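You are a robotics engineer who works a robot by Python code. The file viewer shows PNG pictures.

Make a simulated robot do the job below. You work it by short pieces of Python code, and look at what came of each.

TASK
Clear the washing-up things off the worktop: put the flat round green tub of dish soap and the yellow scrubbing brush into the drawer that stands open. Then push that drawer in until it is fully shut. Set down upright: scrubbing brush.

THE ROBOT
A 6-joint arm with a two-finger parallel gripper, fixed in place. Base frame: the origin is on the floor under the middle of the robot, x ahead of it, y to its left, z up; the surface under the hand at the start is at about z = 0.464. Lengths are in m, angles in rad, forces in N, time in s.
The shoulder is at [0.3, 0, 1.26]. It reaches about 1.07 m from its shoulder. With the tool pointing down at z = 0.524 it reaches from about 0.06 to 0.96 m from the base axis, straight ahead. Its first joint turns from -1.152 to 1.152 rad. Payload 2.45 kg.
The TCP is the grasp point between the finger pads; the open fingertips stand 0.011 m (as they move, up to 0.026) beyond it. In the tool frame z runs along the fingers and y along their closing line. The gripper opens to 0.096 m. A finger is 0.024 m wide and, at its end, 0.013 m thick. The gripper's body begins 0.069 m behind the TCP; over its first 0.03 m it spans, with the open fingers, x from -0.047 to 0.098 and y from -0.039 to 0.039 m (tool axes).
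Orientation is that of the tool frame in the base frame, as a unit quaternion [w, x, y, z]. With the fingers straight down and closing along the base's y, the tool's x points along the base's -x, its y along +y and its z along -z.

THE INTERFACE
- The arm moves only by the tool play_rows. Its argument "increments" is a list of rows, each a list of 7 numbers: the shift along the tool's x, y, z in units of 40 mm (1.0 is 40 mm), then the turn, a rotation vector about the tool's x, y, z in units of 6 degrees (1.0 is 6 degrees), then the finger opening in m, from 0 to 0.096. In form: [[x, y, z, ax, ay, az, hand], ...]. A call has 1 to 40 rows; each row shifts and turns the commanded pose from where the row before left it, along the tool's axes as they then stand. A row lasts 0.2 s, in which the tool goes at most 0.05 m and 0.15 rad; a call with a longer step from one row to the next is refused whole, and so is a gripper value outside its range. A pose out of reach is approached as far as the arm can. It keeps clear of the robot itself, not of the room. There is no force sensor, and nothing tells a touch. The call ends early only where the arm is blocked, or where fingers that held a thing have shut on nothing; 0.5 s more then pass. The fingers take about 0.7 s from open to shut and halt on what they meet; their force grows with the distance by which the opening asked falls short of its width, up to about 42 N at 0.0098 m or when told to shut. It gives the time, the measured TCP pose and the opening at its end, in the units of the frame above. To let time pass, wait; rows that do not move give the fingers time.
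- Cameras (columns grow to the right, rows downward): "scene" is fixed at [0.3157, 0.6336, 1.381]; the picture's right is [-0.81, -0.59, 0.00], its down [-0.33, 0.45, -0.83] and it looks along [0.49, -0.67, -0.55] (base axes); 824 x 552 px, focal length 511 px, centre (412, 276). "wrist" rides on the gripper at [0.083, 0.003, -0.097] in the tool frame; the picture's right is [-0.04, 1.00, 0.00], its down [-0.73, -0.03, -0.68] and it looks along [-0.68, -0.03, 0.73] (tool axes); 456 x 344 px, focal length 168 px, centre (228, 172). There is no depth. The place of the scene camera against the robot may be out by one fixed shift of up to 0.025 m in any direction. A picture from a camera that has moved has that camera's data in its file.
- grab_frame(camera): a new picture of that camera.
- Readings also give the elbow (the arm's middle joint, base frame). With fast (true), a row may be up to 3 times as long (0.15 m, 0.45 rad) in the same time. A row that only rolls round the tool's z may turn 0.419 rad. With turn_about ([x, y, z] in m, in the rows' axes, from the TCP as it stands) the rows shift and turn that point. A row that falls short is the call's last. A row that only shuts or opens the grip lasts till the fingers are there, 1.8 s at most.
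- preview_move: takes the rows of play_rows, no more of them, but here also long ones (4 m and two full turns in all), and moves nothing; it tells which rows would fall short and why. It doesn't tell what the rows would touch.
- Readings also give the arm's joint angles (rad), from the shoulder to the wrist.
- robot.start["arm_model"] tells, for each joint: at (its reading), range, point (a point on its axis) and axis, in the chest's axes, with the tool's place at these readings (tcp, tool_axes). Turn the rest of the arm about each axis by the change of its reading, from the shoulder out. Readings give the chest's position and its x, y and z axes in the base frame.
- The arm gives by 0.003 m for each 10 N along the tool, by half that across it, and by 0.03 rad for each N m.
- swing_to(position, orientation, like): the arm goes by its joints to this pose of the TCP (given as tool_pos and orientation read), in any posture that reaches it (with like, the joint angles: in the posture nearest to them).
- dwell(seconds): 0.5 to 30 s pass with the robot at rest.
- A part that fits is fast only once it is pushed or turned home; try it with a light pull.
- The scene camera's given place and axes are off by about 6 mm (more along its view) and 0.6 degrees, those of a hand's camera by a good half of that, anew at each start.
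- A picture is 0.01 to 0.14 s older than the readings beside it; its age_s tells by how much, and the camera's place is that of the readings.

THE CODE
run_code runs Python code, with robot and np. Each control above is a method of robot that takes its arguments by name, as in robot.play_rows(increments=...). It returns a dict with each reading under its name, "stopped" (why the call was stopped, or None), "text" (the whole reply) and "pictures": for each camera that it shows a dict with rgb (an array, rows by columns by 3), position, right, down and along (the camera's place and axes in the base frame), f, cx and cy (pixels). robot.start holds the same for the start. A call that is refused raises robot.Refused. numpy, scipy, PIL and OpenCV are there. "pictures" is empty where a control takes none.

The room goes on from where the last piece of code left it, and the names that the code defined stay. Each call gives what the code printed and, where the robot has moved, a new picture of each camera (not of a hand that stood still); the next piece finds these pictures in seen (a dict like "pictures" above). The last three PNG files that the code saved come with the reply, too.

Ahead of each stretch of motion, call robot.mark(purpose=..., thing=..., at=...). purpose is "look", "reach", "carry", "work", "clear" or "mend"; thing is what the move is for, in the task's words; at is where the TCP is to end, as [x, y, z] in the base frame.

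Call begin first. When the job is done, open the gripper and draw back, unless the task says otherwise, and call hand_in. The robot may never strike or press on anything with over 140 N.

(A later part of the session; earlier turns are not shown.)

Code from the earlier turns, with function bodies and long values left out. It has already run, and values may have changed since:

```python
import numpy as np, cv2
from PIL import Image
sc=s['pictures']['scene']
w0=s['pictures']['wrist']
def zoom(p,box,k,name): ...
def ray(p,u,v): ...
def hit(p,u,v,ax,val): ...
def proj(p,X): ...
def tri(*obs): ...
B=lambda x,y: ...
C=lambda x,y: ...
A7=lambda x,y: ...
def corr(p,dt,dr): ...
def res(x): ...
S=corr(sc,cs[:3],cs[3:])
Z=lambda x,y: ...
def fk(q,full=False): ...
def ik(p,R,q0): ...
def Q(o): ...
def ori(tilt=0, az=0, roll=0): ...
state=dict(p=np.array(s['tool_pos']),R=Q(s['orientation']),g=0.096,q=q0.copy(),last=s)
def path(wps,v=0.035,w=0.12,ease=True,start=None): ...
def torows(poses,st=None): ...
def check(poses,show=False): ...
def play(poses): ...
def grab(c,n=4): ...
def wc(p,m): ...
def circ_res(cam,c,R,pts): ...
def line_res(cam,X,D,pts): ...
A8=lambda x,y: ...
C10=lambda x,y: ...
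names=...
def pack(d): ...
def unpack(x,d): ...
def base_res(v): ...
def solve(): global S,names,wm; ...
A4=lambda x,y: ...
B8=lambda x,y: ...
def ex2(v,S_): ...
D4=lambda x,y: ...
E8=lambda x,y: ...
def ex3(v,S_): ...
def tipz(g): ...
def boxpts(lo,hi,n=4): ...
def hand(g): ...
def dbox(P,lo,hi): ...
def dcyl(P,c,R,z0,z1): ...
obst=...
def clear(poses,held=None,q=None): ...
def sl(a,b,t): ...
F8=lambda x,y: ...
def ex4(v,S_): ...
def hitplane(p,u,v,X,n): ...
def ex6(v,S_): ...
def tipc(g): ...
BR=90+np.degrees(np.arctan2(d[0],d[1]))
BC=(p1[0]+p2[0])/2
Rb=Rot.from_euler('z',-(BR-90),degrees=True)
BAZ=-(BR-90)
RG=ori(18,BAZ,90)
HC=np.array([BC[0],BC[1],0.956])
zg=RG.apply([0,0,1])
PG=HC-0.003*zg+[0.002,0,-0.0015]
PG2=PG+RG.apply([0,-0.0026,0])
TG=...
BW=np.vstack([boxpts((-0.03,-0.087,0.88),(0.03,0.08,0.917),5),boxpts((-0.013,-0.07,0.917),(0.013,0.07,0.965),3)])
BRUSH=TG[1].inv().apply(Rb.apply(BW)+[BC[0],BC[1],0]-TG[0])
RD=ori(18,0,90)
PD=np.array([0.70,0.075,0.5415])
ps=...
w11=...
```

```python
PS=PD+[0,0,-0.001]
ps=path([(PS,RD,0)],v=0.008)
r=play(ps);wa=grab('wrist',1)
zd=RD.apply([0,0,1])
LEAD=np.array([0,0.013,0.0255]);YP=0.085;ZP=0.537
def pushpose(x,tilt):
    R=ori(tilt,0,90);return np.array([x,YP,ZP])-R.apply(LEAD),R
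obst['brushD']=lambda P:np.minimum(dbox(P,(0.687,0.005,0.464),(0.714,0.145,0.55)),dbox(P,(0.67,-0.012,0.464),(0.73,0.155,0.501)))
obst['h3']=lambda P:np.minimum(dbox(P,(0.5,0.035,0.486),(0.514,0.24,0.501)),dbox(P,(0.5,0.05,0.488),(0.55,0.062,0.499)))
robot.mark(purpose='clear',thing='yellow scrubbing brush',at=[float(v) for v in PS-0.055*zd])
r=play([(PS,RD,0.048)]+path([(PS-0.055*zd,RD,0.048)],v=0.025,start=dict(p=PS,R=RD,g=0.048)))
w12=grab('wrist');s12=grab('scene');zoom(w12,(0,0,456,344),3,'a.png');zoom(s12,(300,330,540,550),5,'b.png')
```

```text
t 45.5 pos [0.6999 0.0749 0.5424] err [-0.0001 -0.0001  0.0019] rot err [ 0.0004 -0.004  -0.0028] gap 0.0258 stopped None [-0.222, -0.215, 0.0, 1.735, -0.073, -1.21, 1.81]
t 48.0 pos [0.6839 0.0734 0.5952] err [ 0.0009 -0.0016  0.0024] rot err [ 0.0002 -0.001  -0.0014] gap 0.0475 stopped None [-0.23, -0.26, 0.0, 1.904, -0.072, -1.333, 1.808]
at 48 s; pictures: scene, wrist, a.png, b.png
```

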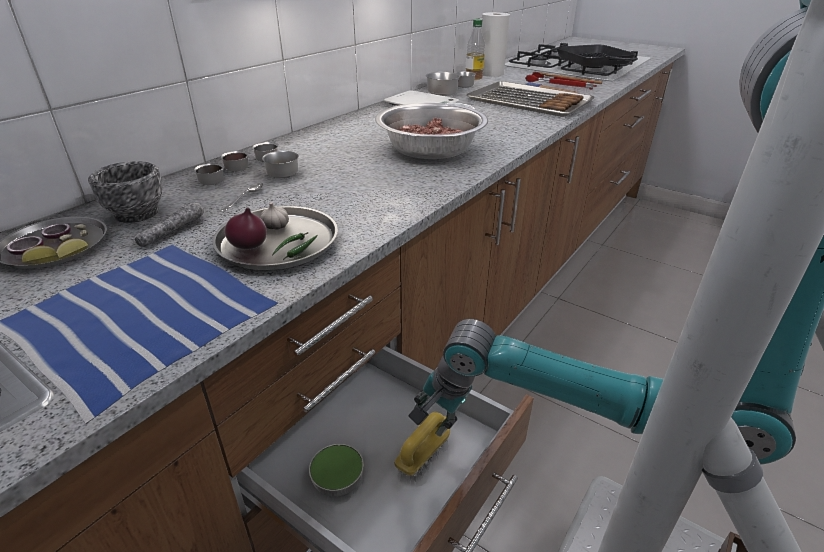

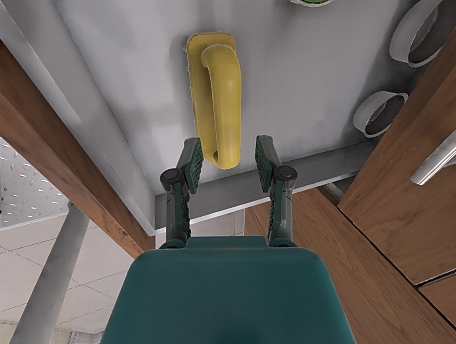

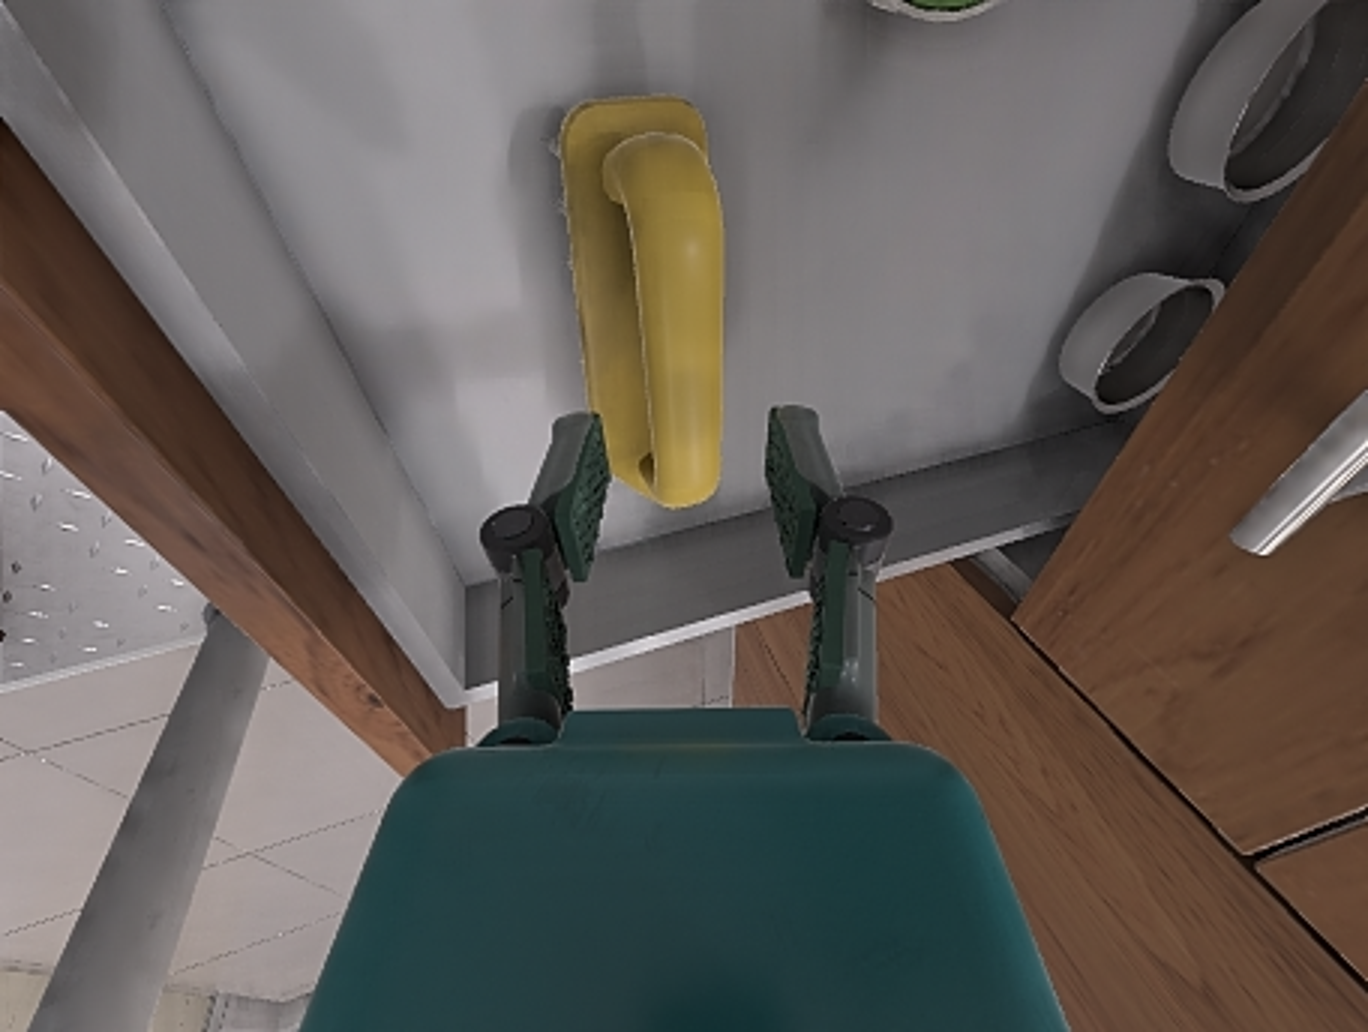

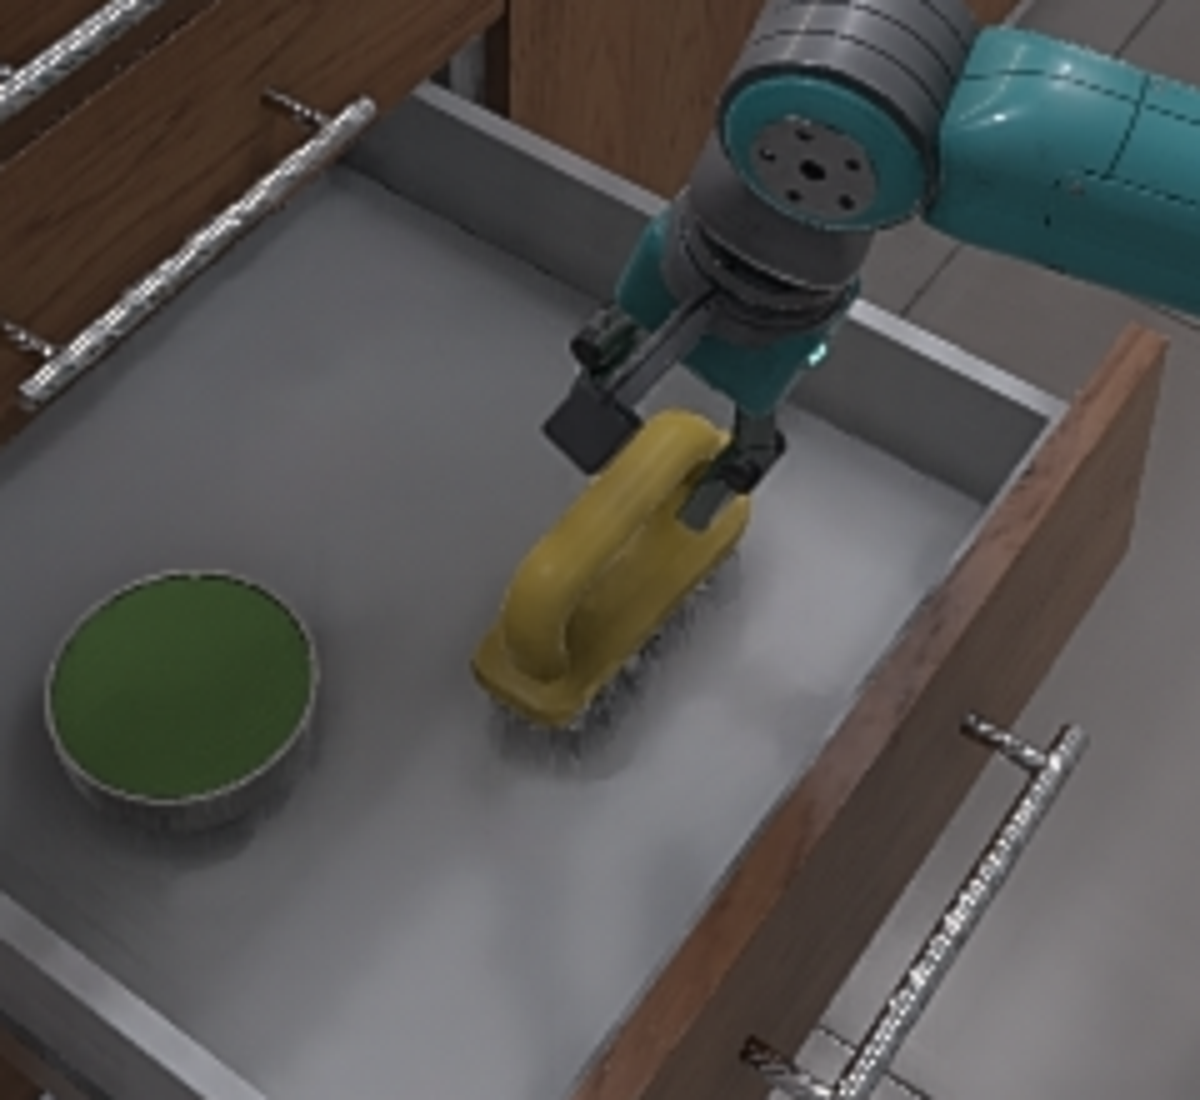

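```python
W12=wc(w12,wm)
for z in(0.56,0.563):
    print('outer top edge',hit(W12,*C(0,410),2,z),hit(W12,*C(403,775),2,z),hit(S,*B(1335,512),2,z))
print('handle',hit(S,*B(1260,825),1,0.036),hit(S,*B(1178,820),1,0.056),hit(S,*B(1000,1080),1,0.217))
print('d2 corner',tri((W12,*C(1015,620)),(wc(w0,wm),*C(511,580)),(S,*B(803,252)),(wc(w11,wm),*D4(1130,888))))
pa,Ra=pushpose(0.528,25)
ps=path([((0.60,0.08,0.617),ori(20,0,90),0.02),((0.515,YP,0.605),ori(23,0,90),0.0),(pa,Ra,0.0,0.022)],v=0.03)
check(ps,True);clear(ps)
xs=[0.528];
while xs[-1]<0.9035:
    x=xs[-1];xs.append(min(0.9035,x+float(np.interp(x,[0.528,0.555,0.60,0.82,0.885,0.9],[0.007,0.007,0.02,0.02,0.005,0.003]))))
push=[(*pushpose(x,float(np.interp(x,[0.55,0.85],[25,55]))),0.0) for x in xs[1:]]
keep=dict(state);q=state['q']
for a_,b_,g_ in ps:q=ik(a_,b_,q)[0]
qq=q
for a_,b_,g_ in push:
    qq,e,m=ik(a_,b_,qq);print(a_,qq,round(m,2))
ob=obst;obst={k:ob[k] for k in('top','cab','h1','h2')};clear(push,q=q);obst=ob
print(len(push),robot.preview_move(increments=torows(ps+push[1::2]))['text'])
```

```text
outer top edge [0.5453 0.1118 0.56  ] [ 0.5474 -0.0833  0.56  ] [ 0.5504 -0.1151  0.56  ]
outer top edge [0.5478 0.1129 0.563 ] [ 0.5498 -0.0777  0.563 ] [ 0.5496 -0.1123  0.563 ]
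handle [0.5115 0.036  0.4977] [0.5456 0.056  0.4961] [0.547  0.217  0.4961]
d2 corner (array([ 0.9001, -0.1121,  0.569 ]), [array([-0.0008,  0.    , -0.0017]), array([0.001 , 0.0013, 0.0004]), array([ 0.0002, -0.001 ,  0.001 ]), array([-0.0003, -0.0004,  0.0003])])
[0.6745 0.0755 0.5971] [-0.2438 -0.2767  0.      1.9183 -0.0775 -1.334   1.8212] 0.0 0.647 0.045
[0.6575 0.0766 0.6046] [-0.2622 -0.317   0.      1.9673 -0.0847 -1.3382  1.8396] 0.0 0.598 0.039
[0.6317 0.0781 0.613 ] [-0.2946 -0.3785  0.      2.0305 -0.0981 -1.3324  1.8733] 0.0 0.535 0.031
[0.6056 0.0797 0.6169] [-0.3348 -0.441   0.      2.0784 -0.1157 -1.3106  1.917 ] 0.0 0.487 0.022
[0.5763 0.0815 0.6161] [-0.3924 -0.5106  0.      2.1139 -0.1418 -1.2708  1.9824] 0.0 0.452 0.015
[0.5436 0.0835 0.6128] [-0.4788 -0.5857  0.      2.1397 -0.182  -1.2205  2.0834] 0.0 0.426 0.009
[0.5195 0.0848 0.6075] [-0.5666 -0.6387  0.      2.1457 -0.2256 -1.1777  2.1895] 0.0 0.42 0.003
[0.5115 0.085  0.5988] [-0.6071 -0.6558  0.      2.1267 -0.2529 -1.1403  2.2455] 0.0 0.439 0.0
[0.5071 0.085  0.5798] [-0.6354 -0.6583  0.      2.0753 -0.2795 -1.0853  2.2959] 0.0 0.482 0.0
[0.5056 0.085  0.5633] [-0.6489 -0.653   0.      2.0282 -0.2974 -1.0427  2.3272] 0.0 0.468 0.0
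[0.5054 0.085  0.5546] [-0.6532 -0.6484  0.      2.0024 -0.306  -1.0208  2.341 ] 0.0 0.464 0.0
11 rows; joint margin 0.42 max dq 0.106 every row is in reach
{'front': (0.0186, 8, 'hand'), 'brushD': (0.0309, 0, 'hand'), 'h3': (0.025, 10, 'hand')}
[0.5124 0.085  0.5546] [-0.6241 -0.6361  0.      1.9977 -0.2941 -1.0196  2.3065] 0.49
[0.5194 0.085  0.5546] [-0.5972 -0.6235  0.      1.9928 -0.2828 -1.0194  2.2743] 0.52
[0.5264 0.085  0.5546] [-0.5723 -0.6107  0.      1.9876 -0.2719 -1.02    2.2442] 0.54
[0.5333 0.085  0.5544] [-0.5565 -0.6012  0.      1.9803 -0.2729 -1.0098  2.2299] 0.56
[0.5403 0.085  0.5541] [-0.542  -0.5917  0.      1.9722 -0.2759 -0.9972  2.2182] 0.57
[0.5494 0.085  0.5537] [-0.5243 -0.5793  0.      1.9614 -0.2796 -0.9808  2.2041] 0.59
[0.5612 0.085  0.5532] [-0.5027 -0.5631  0.      1.9469 -0.2844 -0.9594  2.1873] 0.61
[0.5764 0.085  0.5526] [-0.4771 -0.5418  0.      1.9273 -0.2905 -0.9315  2.1681] 0.64
[0.5959 0.085  0.5517] [-0.4472 -0.5137  0.      1.9004 -0.2985 -0.8951  2.1471] 0.67
[0.6154 0.085  0.5509] [-0.4203 -0.485   0.      1.8717 -0.3068 -0.8578  2.1299] 0.69
[0.6349 0.085  0.55  ] [-0.396  -0.4555  0.      1.841  -0.3158 -0.8196  2.1163] 0.72
[0.6544 0.085  0.5491] [-0.3739 -0.4253  0.      1.8083 -0.3257 -0.7804  2.1061] 0.74
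[0.674  0.085  0.5482] [-0.3538 -0.3943  0.      1.7735 -0.3368 -0.7403  2.0994] 0.76
[0.6937 0.085  0.5472] [-0.3354 -0.3626  0.      1.7365 -0.3496 -0.6991  2.0963] 0.78
[0.7133 0.085  0.5463] [-0.3185 -0.3301  0.      1.6972 -0.3646 -0.6568  2.0971] 0.8
[0.733  0.085  0.5453] [-0.303  -0.2967  0.      1.6555 -0.3824 -0.6133  2.1022] 0.81
[0.7527 0.085  0.5444] [-0.2886 -0.2624  0.      1.6112 -0.4039 -0.5687  2.1124] 0.83
[0.7725 0.085  0.5434] [-0.2753 -0.227   0.      1.5641 -0.4303 -0.523   2.1288] 0.84
[0.7923 0.085  0.5424] [-0.2629 -0.1905  0.      1.514  -0.4636 -0.4761  2.1531] 0.85
[0.812  0.085  0.5415] [-0.2515 -0.1529  0.      1.4607 -0.5061 -0.4285  2.1876] 0.81
[0.8273 0.085  0.541 ] [-0.2424 -0.122   0.      1.422  -0.5244 -0.4036  2.2006] 0.8
[0.8391 0.085  0.541 ] [-0.2347 -0.0965  0.      1.3971 -0.5107 -0.4003  2.1834] 0.82
[0.8481 0.085  0.541 ] [-0.2291 -0.0767  0.      1.3772 -0.5011 -0.3976  2.1714] 0.83
[0.8551 0.085  0.541 ] [-0.2249 -0.0614  0.      1.3614 -0.4944 -0.3953  2.1629] 0.84
[0.8604 0.085  0.541 ] [-0.2219 -0.0495  0.      1.349  -0.4895 -0.3935  2.1568] 0.85
[0.8649 0.085  0.541 ] [-0.2193 -0.0395  0.      1.3384 -0.4856 -0.3918  2.1519] 0.85
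[0.8688 0.085  0.541 ] [-0.2172 -0.0308  0.      1.3291 -0.4825 -0.3903  2.1478] 0.85
[0.8722 0.085  0.541 ] [-0.2154 -0.0232  0.      1.3209 -0.4798 -0.389   2.1444] 0.86
[0.8752 0.085  0.541 ] [-0.2138 -0.0166  0.      1.3137 -0.4777 -0.3878  2.1416] 0.86
{'cab': (0.0231, 28, 'hand'), 'h2': (0.0199, 28, 'hand')}
29 every row is in reach
at 48 s; pictures: scene, wrist
```

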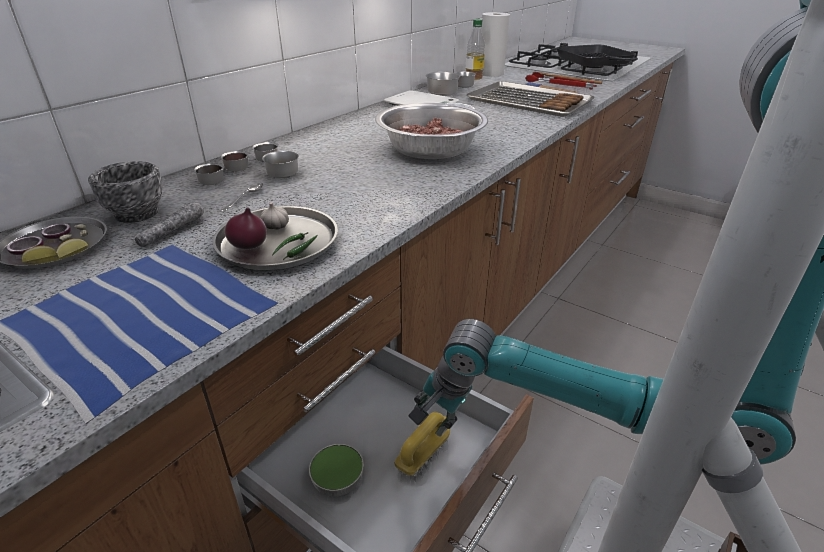

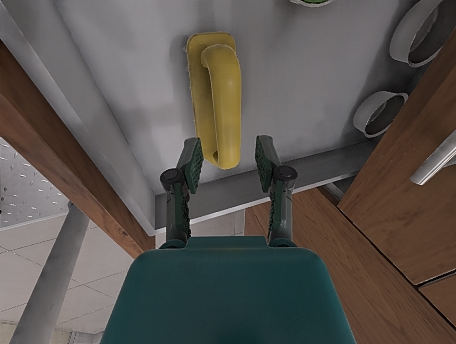

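```python
robot.mark(purpose='reach',thing='open drawer',at=[float(v) for v in pa])
r=play(ps)
if not r['stopped']:
    robot.mark(purpose='work',thing='open drawer',at=[float(v) for v in push[-1][0]])
    r=play(push)
print('lead point',np.array(r['tool_pos'])+Q(r['orientation']).apply(LEAD))
w13=grab('wrist');s13=grab('scene');zoom(w13,(0,0,456,344),3,'a.png');zoom(s13,(200,290,460,552),5,'b.png')
```

```text
t 50.6 pos [0.5053 0.0853 0.5562] err [-0.0001  0.0003  0.0016] rot err [ 0.0028 -0.0001  0.0006] gap 0.0 stopped None [-0.646, -0.654, 0.0, 2.011, -0.302, -1.018, 2.334]
t 56.9 pos [0.8745 0.0837 0.5418] err [-0.0007 -0.0013  0.0008] rot err [-0.0051 -0.0028  0.0005] gap 0.0 stopped None [-0.213, -0.023, 0.0, 1.326, -0.473, -0.391, 2.131]
lead point [0.9029 0.0837 0.5379]
at 57 s; pictures: scene, wrist, a.png, b.png
```

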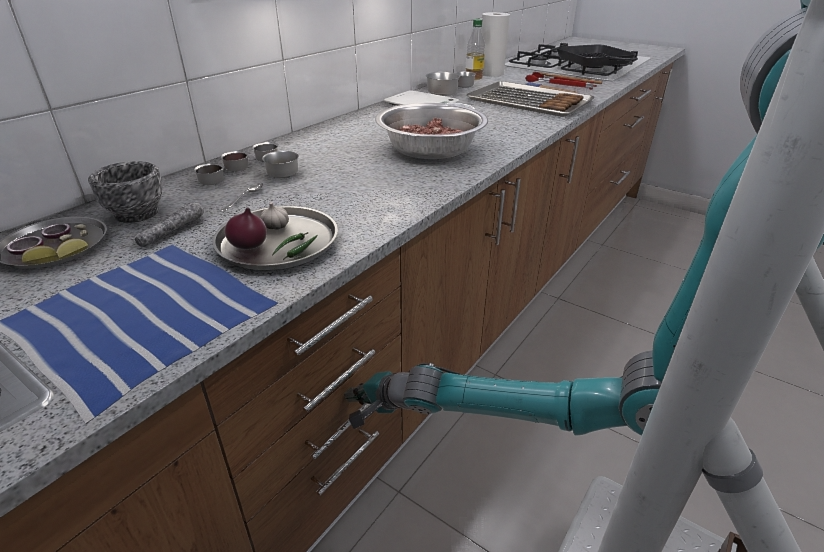

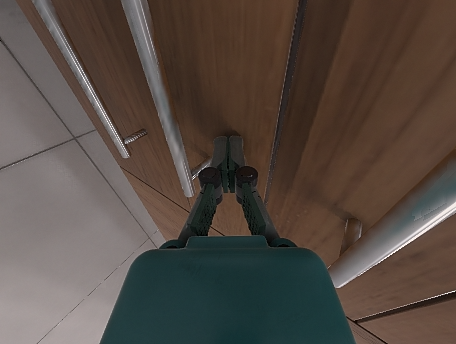

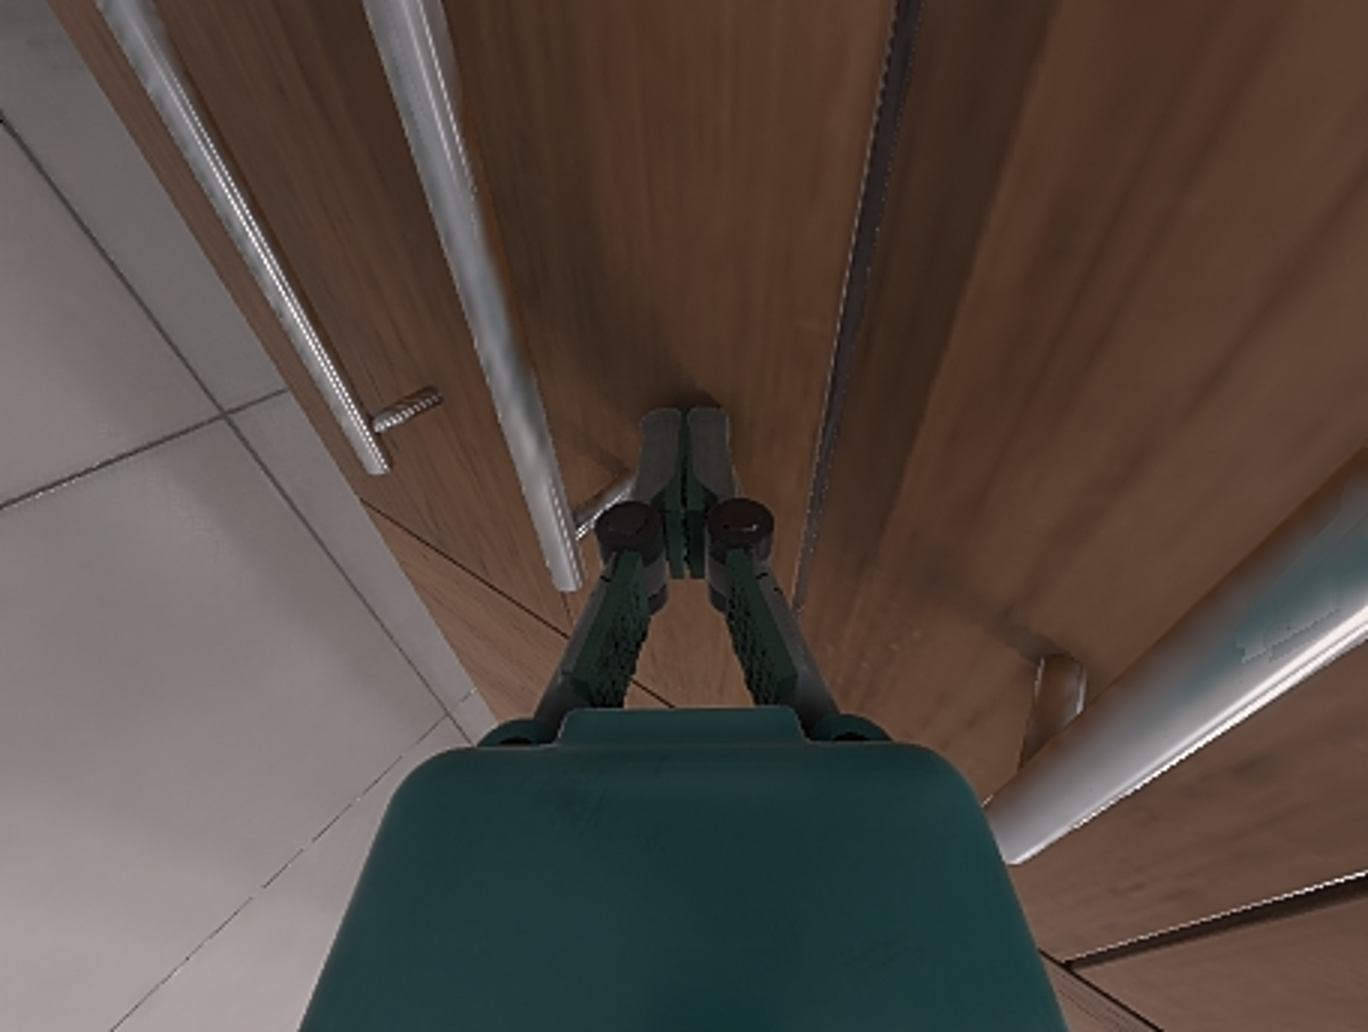

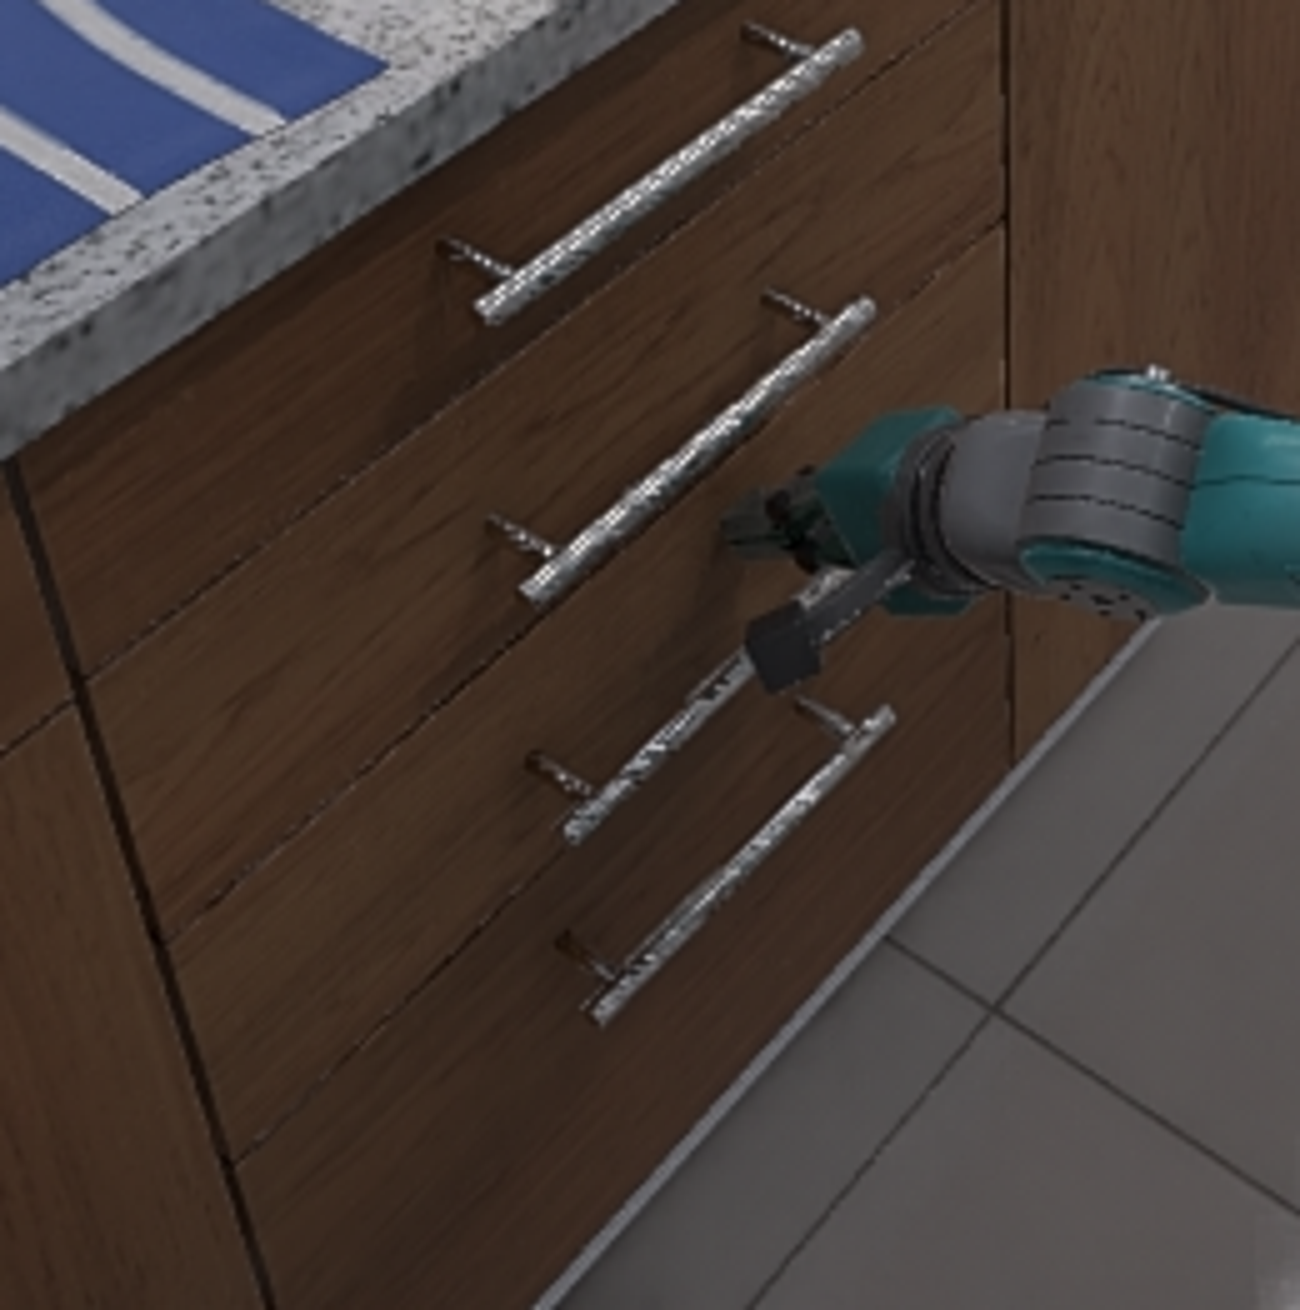

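```python
s13=grab('scene',8)
def gapline(p):
    g=p['rgb'].astype(float)[:,:,0];rows=np.arange(390,548);out=[]
    for v in rows:
        u0=int(round(203+(v-385)*(253-203)/(552-385)));seg=g[v,u0-5:u0+7];bg=np.linspace(seg[:2].mean(),seg[-2:].mean(),12);d=np.clip(1-seg/bg-0.1,0,None)
        out.append(u0-5+(d*np.arange(12)).sum()/d.sum())
    out=np.array(out);m=((rows>432)&(rows<474))|(rows>528)|(rows<422);c=np.polyfit(rows[m],out[m],1);e=out-np.polyval(c,rows)
    print('side-gap offset px: d1 %.2f d2 %.2f d3 %.2f d4 %.2f'%tuple(e[(rows>a)&(rows<b)].mean() for a,b in((389,422),(432,474),(484,518),(528,548))))
gapline(s13)
im=np.clip(s13['rgb'].astype(float)*2,0,255).astype(np.uint8);zoom(im,(205,410,335,552),9,'a.png')
W13=wc(w13,wm)
print([hit(W13,*C(*q),1,0.0355) for q in((568,585),(376,468))], names['P'].reshape(6,3)[0])
```

```text
side-gap offset px: d1 0.04 d2 -0.05 d3 -0.02 d4 0.03
[array([0.8586, 0.0355, 0.5002]), array([0.8596, 0.0355, 0.376 ])] [0.8607 0.0352 0.6362]
at 57 s; pictures: a.png
```

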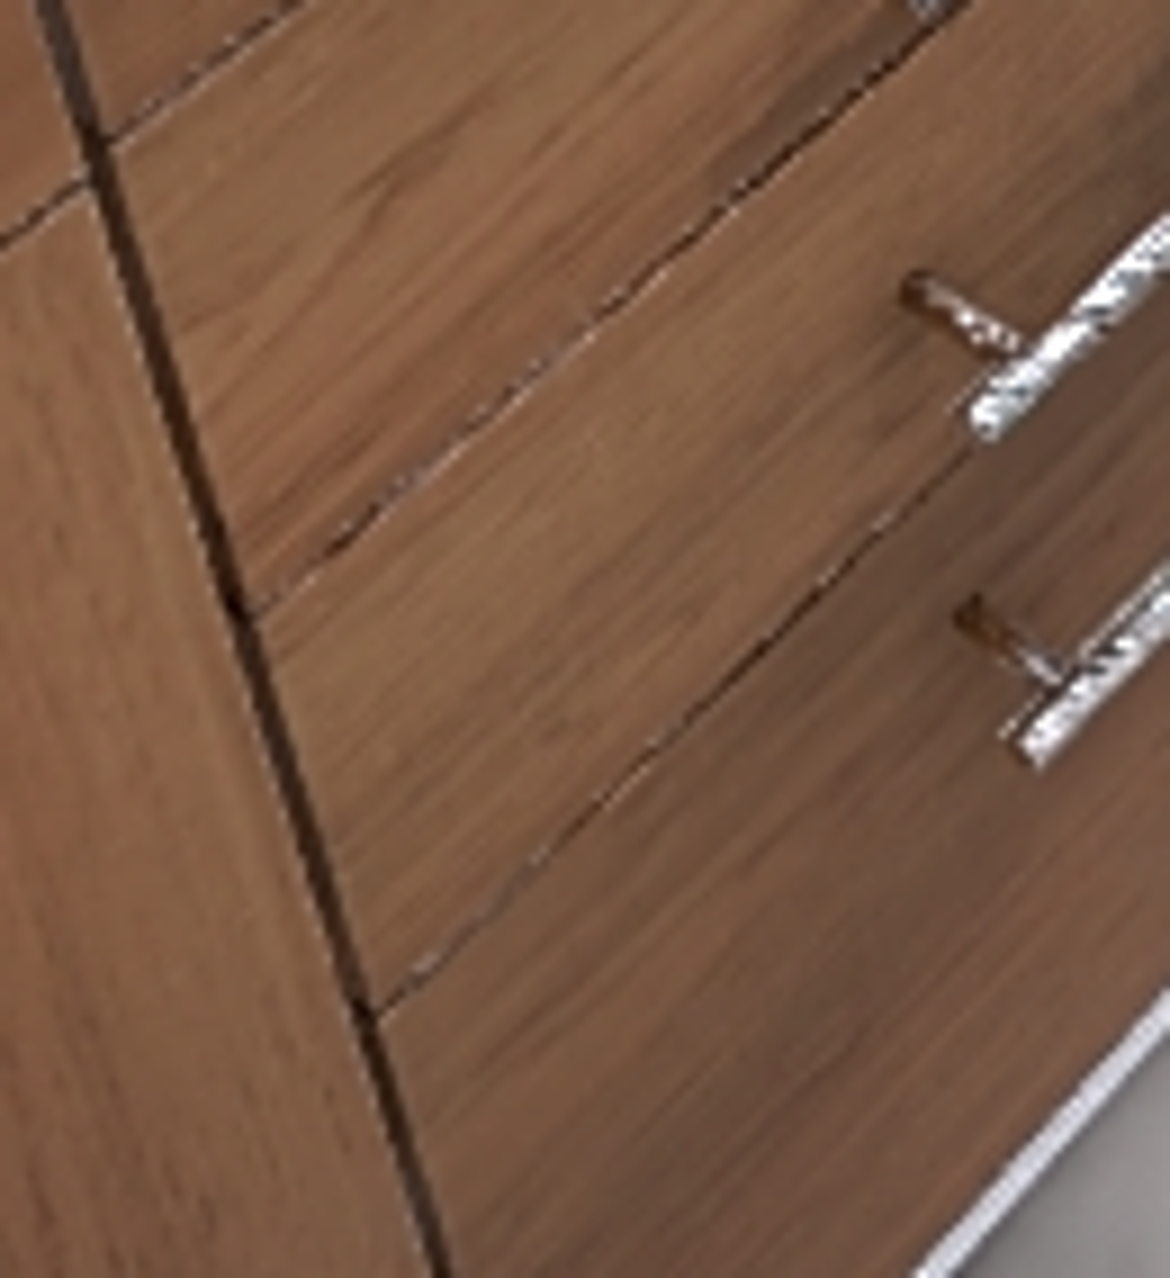

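```python
R=state['R'];p=state['p']
ps=path([(p+[-0.07,0,0.028],R,0.0),(p+[-0.16,0,0.075],R,0.096)],v=0.028)
ob=obst;obst={k:ob[k] for k in('top','cab','h1','h2')};obst['h3']=lambda P:dbox(P,(0.853,0.035,0.49),(0.91,0.24,0.506));clear(ps);obst=ob
if check(ps):
    robot.mark(purpose='clear',thing='drawer',at=[float(v) for v in ps[-1][0]])
    r=play(ps)
s14=grab('scene',6);gapline(s14)
d=np.abs(s14['rgb'].astype(float)-sc['rgb']).mean(2);Image.fromarray(np.clip(d*4,0,255).astype(np.uint8)).save('a.png')
```

```text
{'cab': (0.0257, 0, 'hand'), 'h2': (0.0244, 0, 'hand'), 'h3': (0.0125, 0, 'hand')}
9 rows; joint margin 0.719 max dq 0.082 every row is in reach
t 58.9 pos [0.7156 0.0848 0.6188] err [ 0.0004 -0.0002  0.0028] rot err [0.0031 0.0067 0.0032] gap 0.0961 stopped None [-0.342, -0.408, 0.0, 1.857, -0.518, -0.583, 2.218]
side-gap offset px: d1 0.04 d2 -0.05 d3 -0.01 d4 0.03
at 59 s; pictures: scene, wrist, a.png
```

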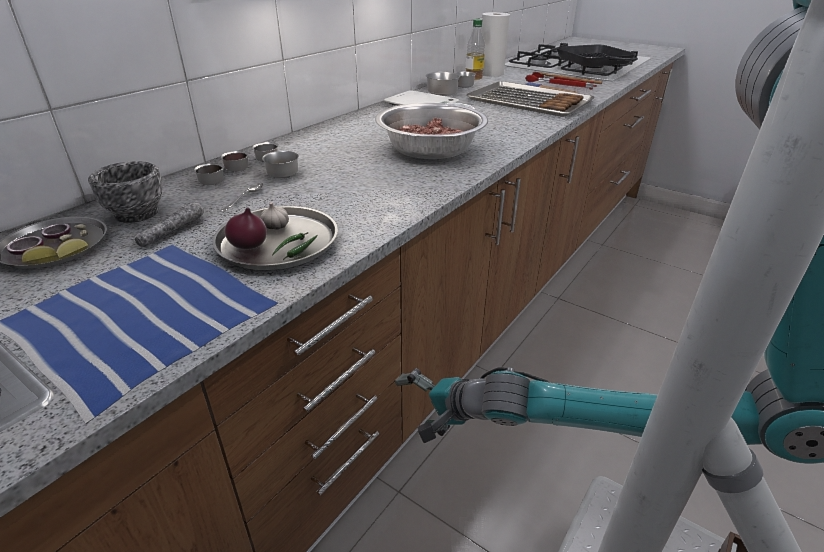

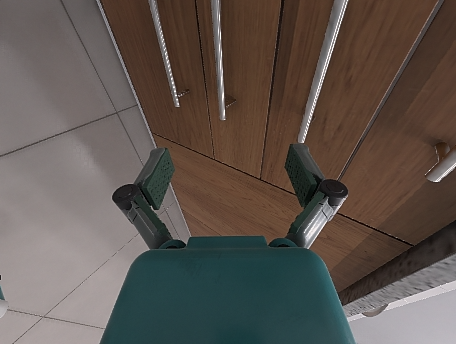

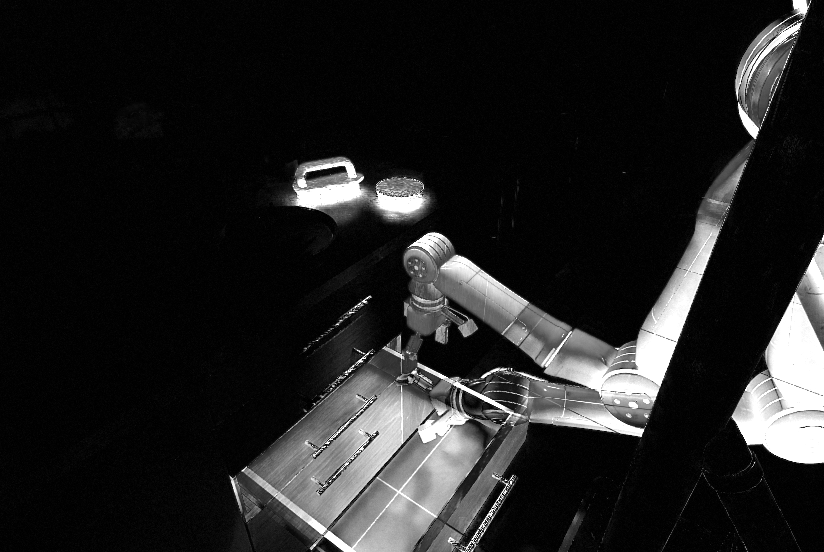

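Request:
hand_in()

```text
Handed in.
```

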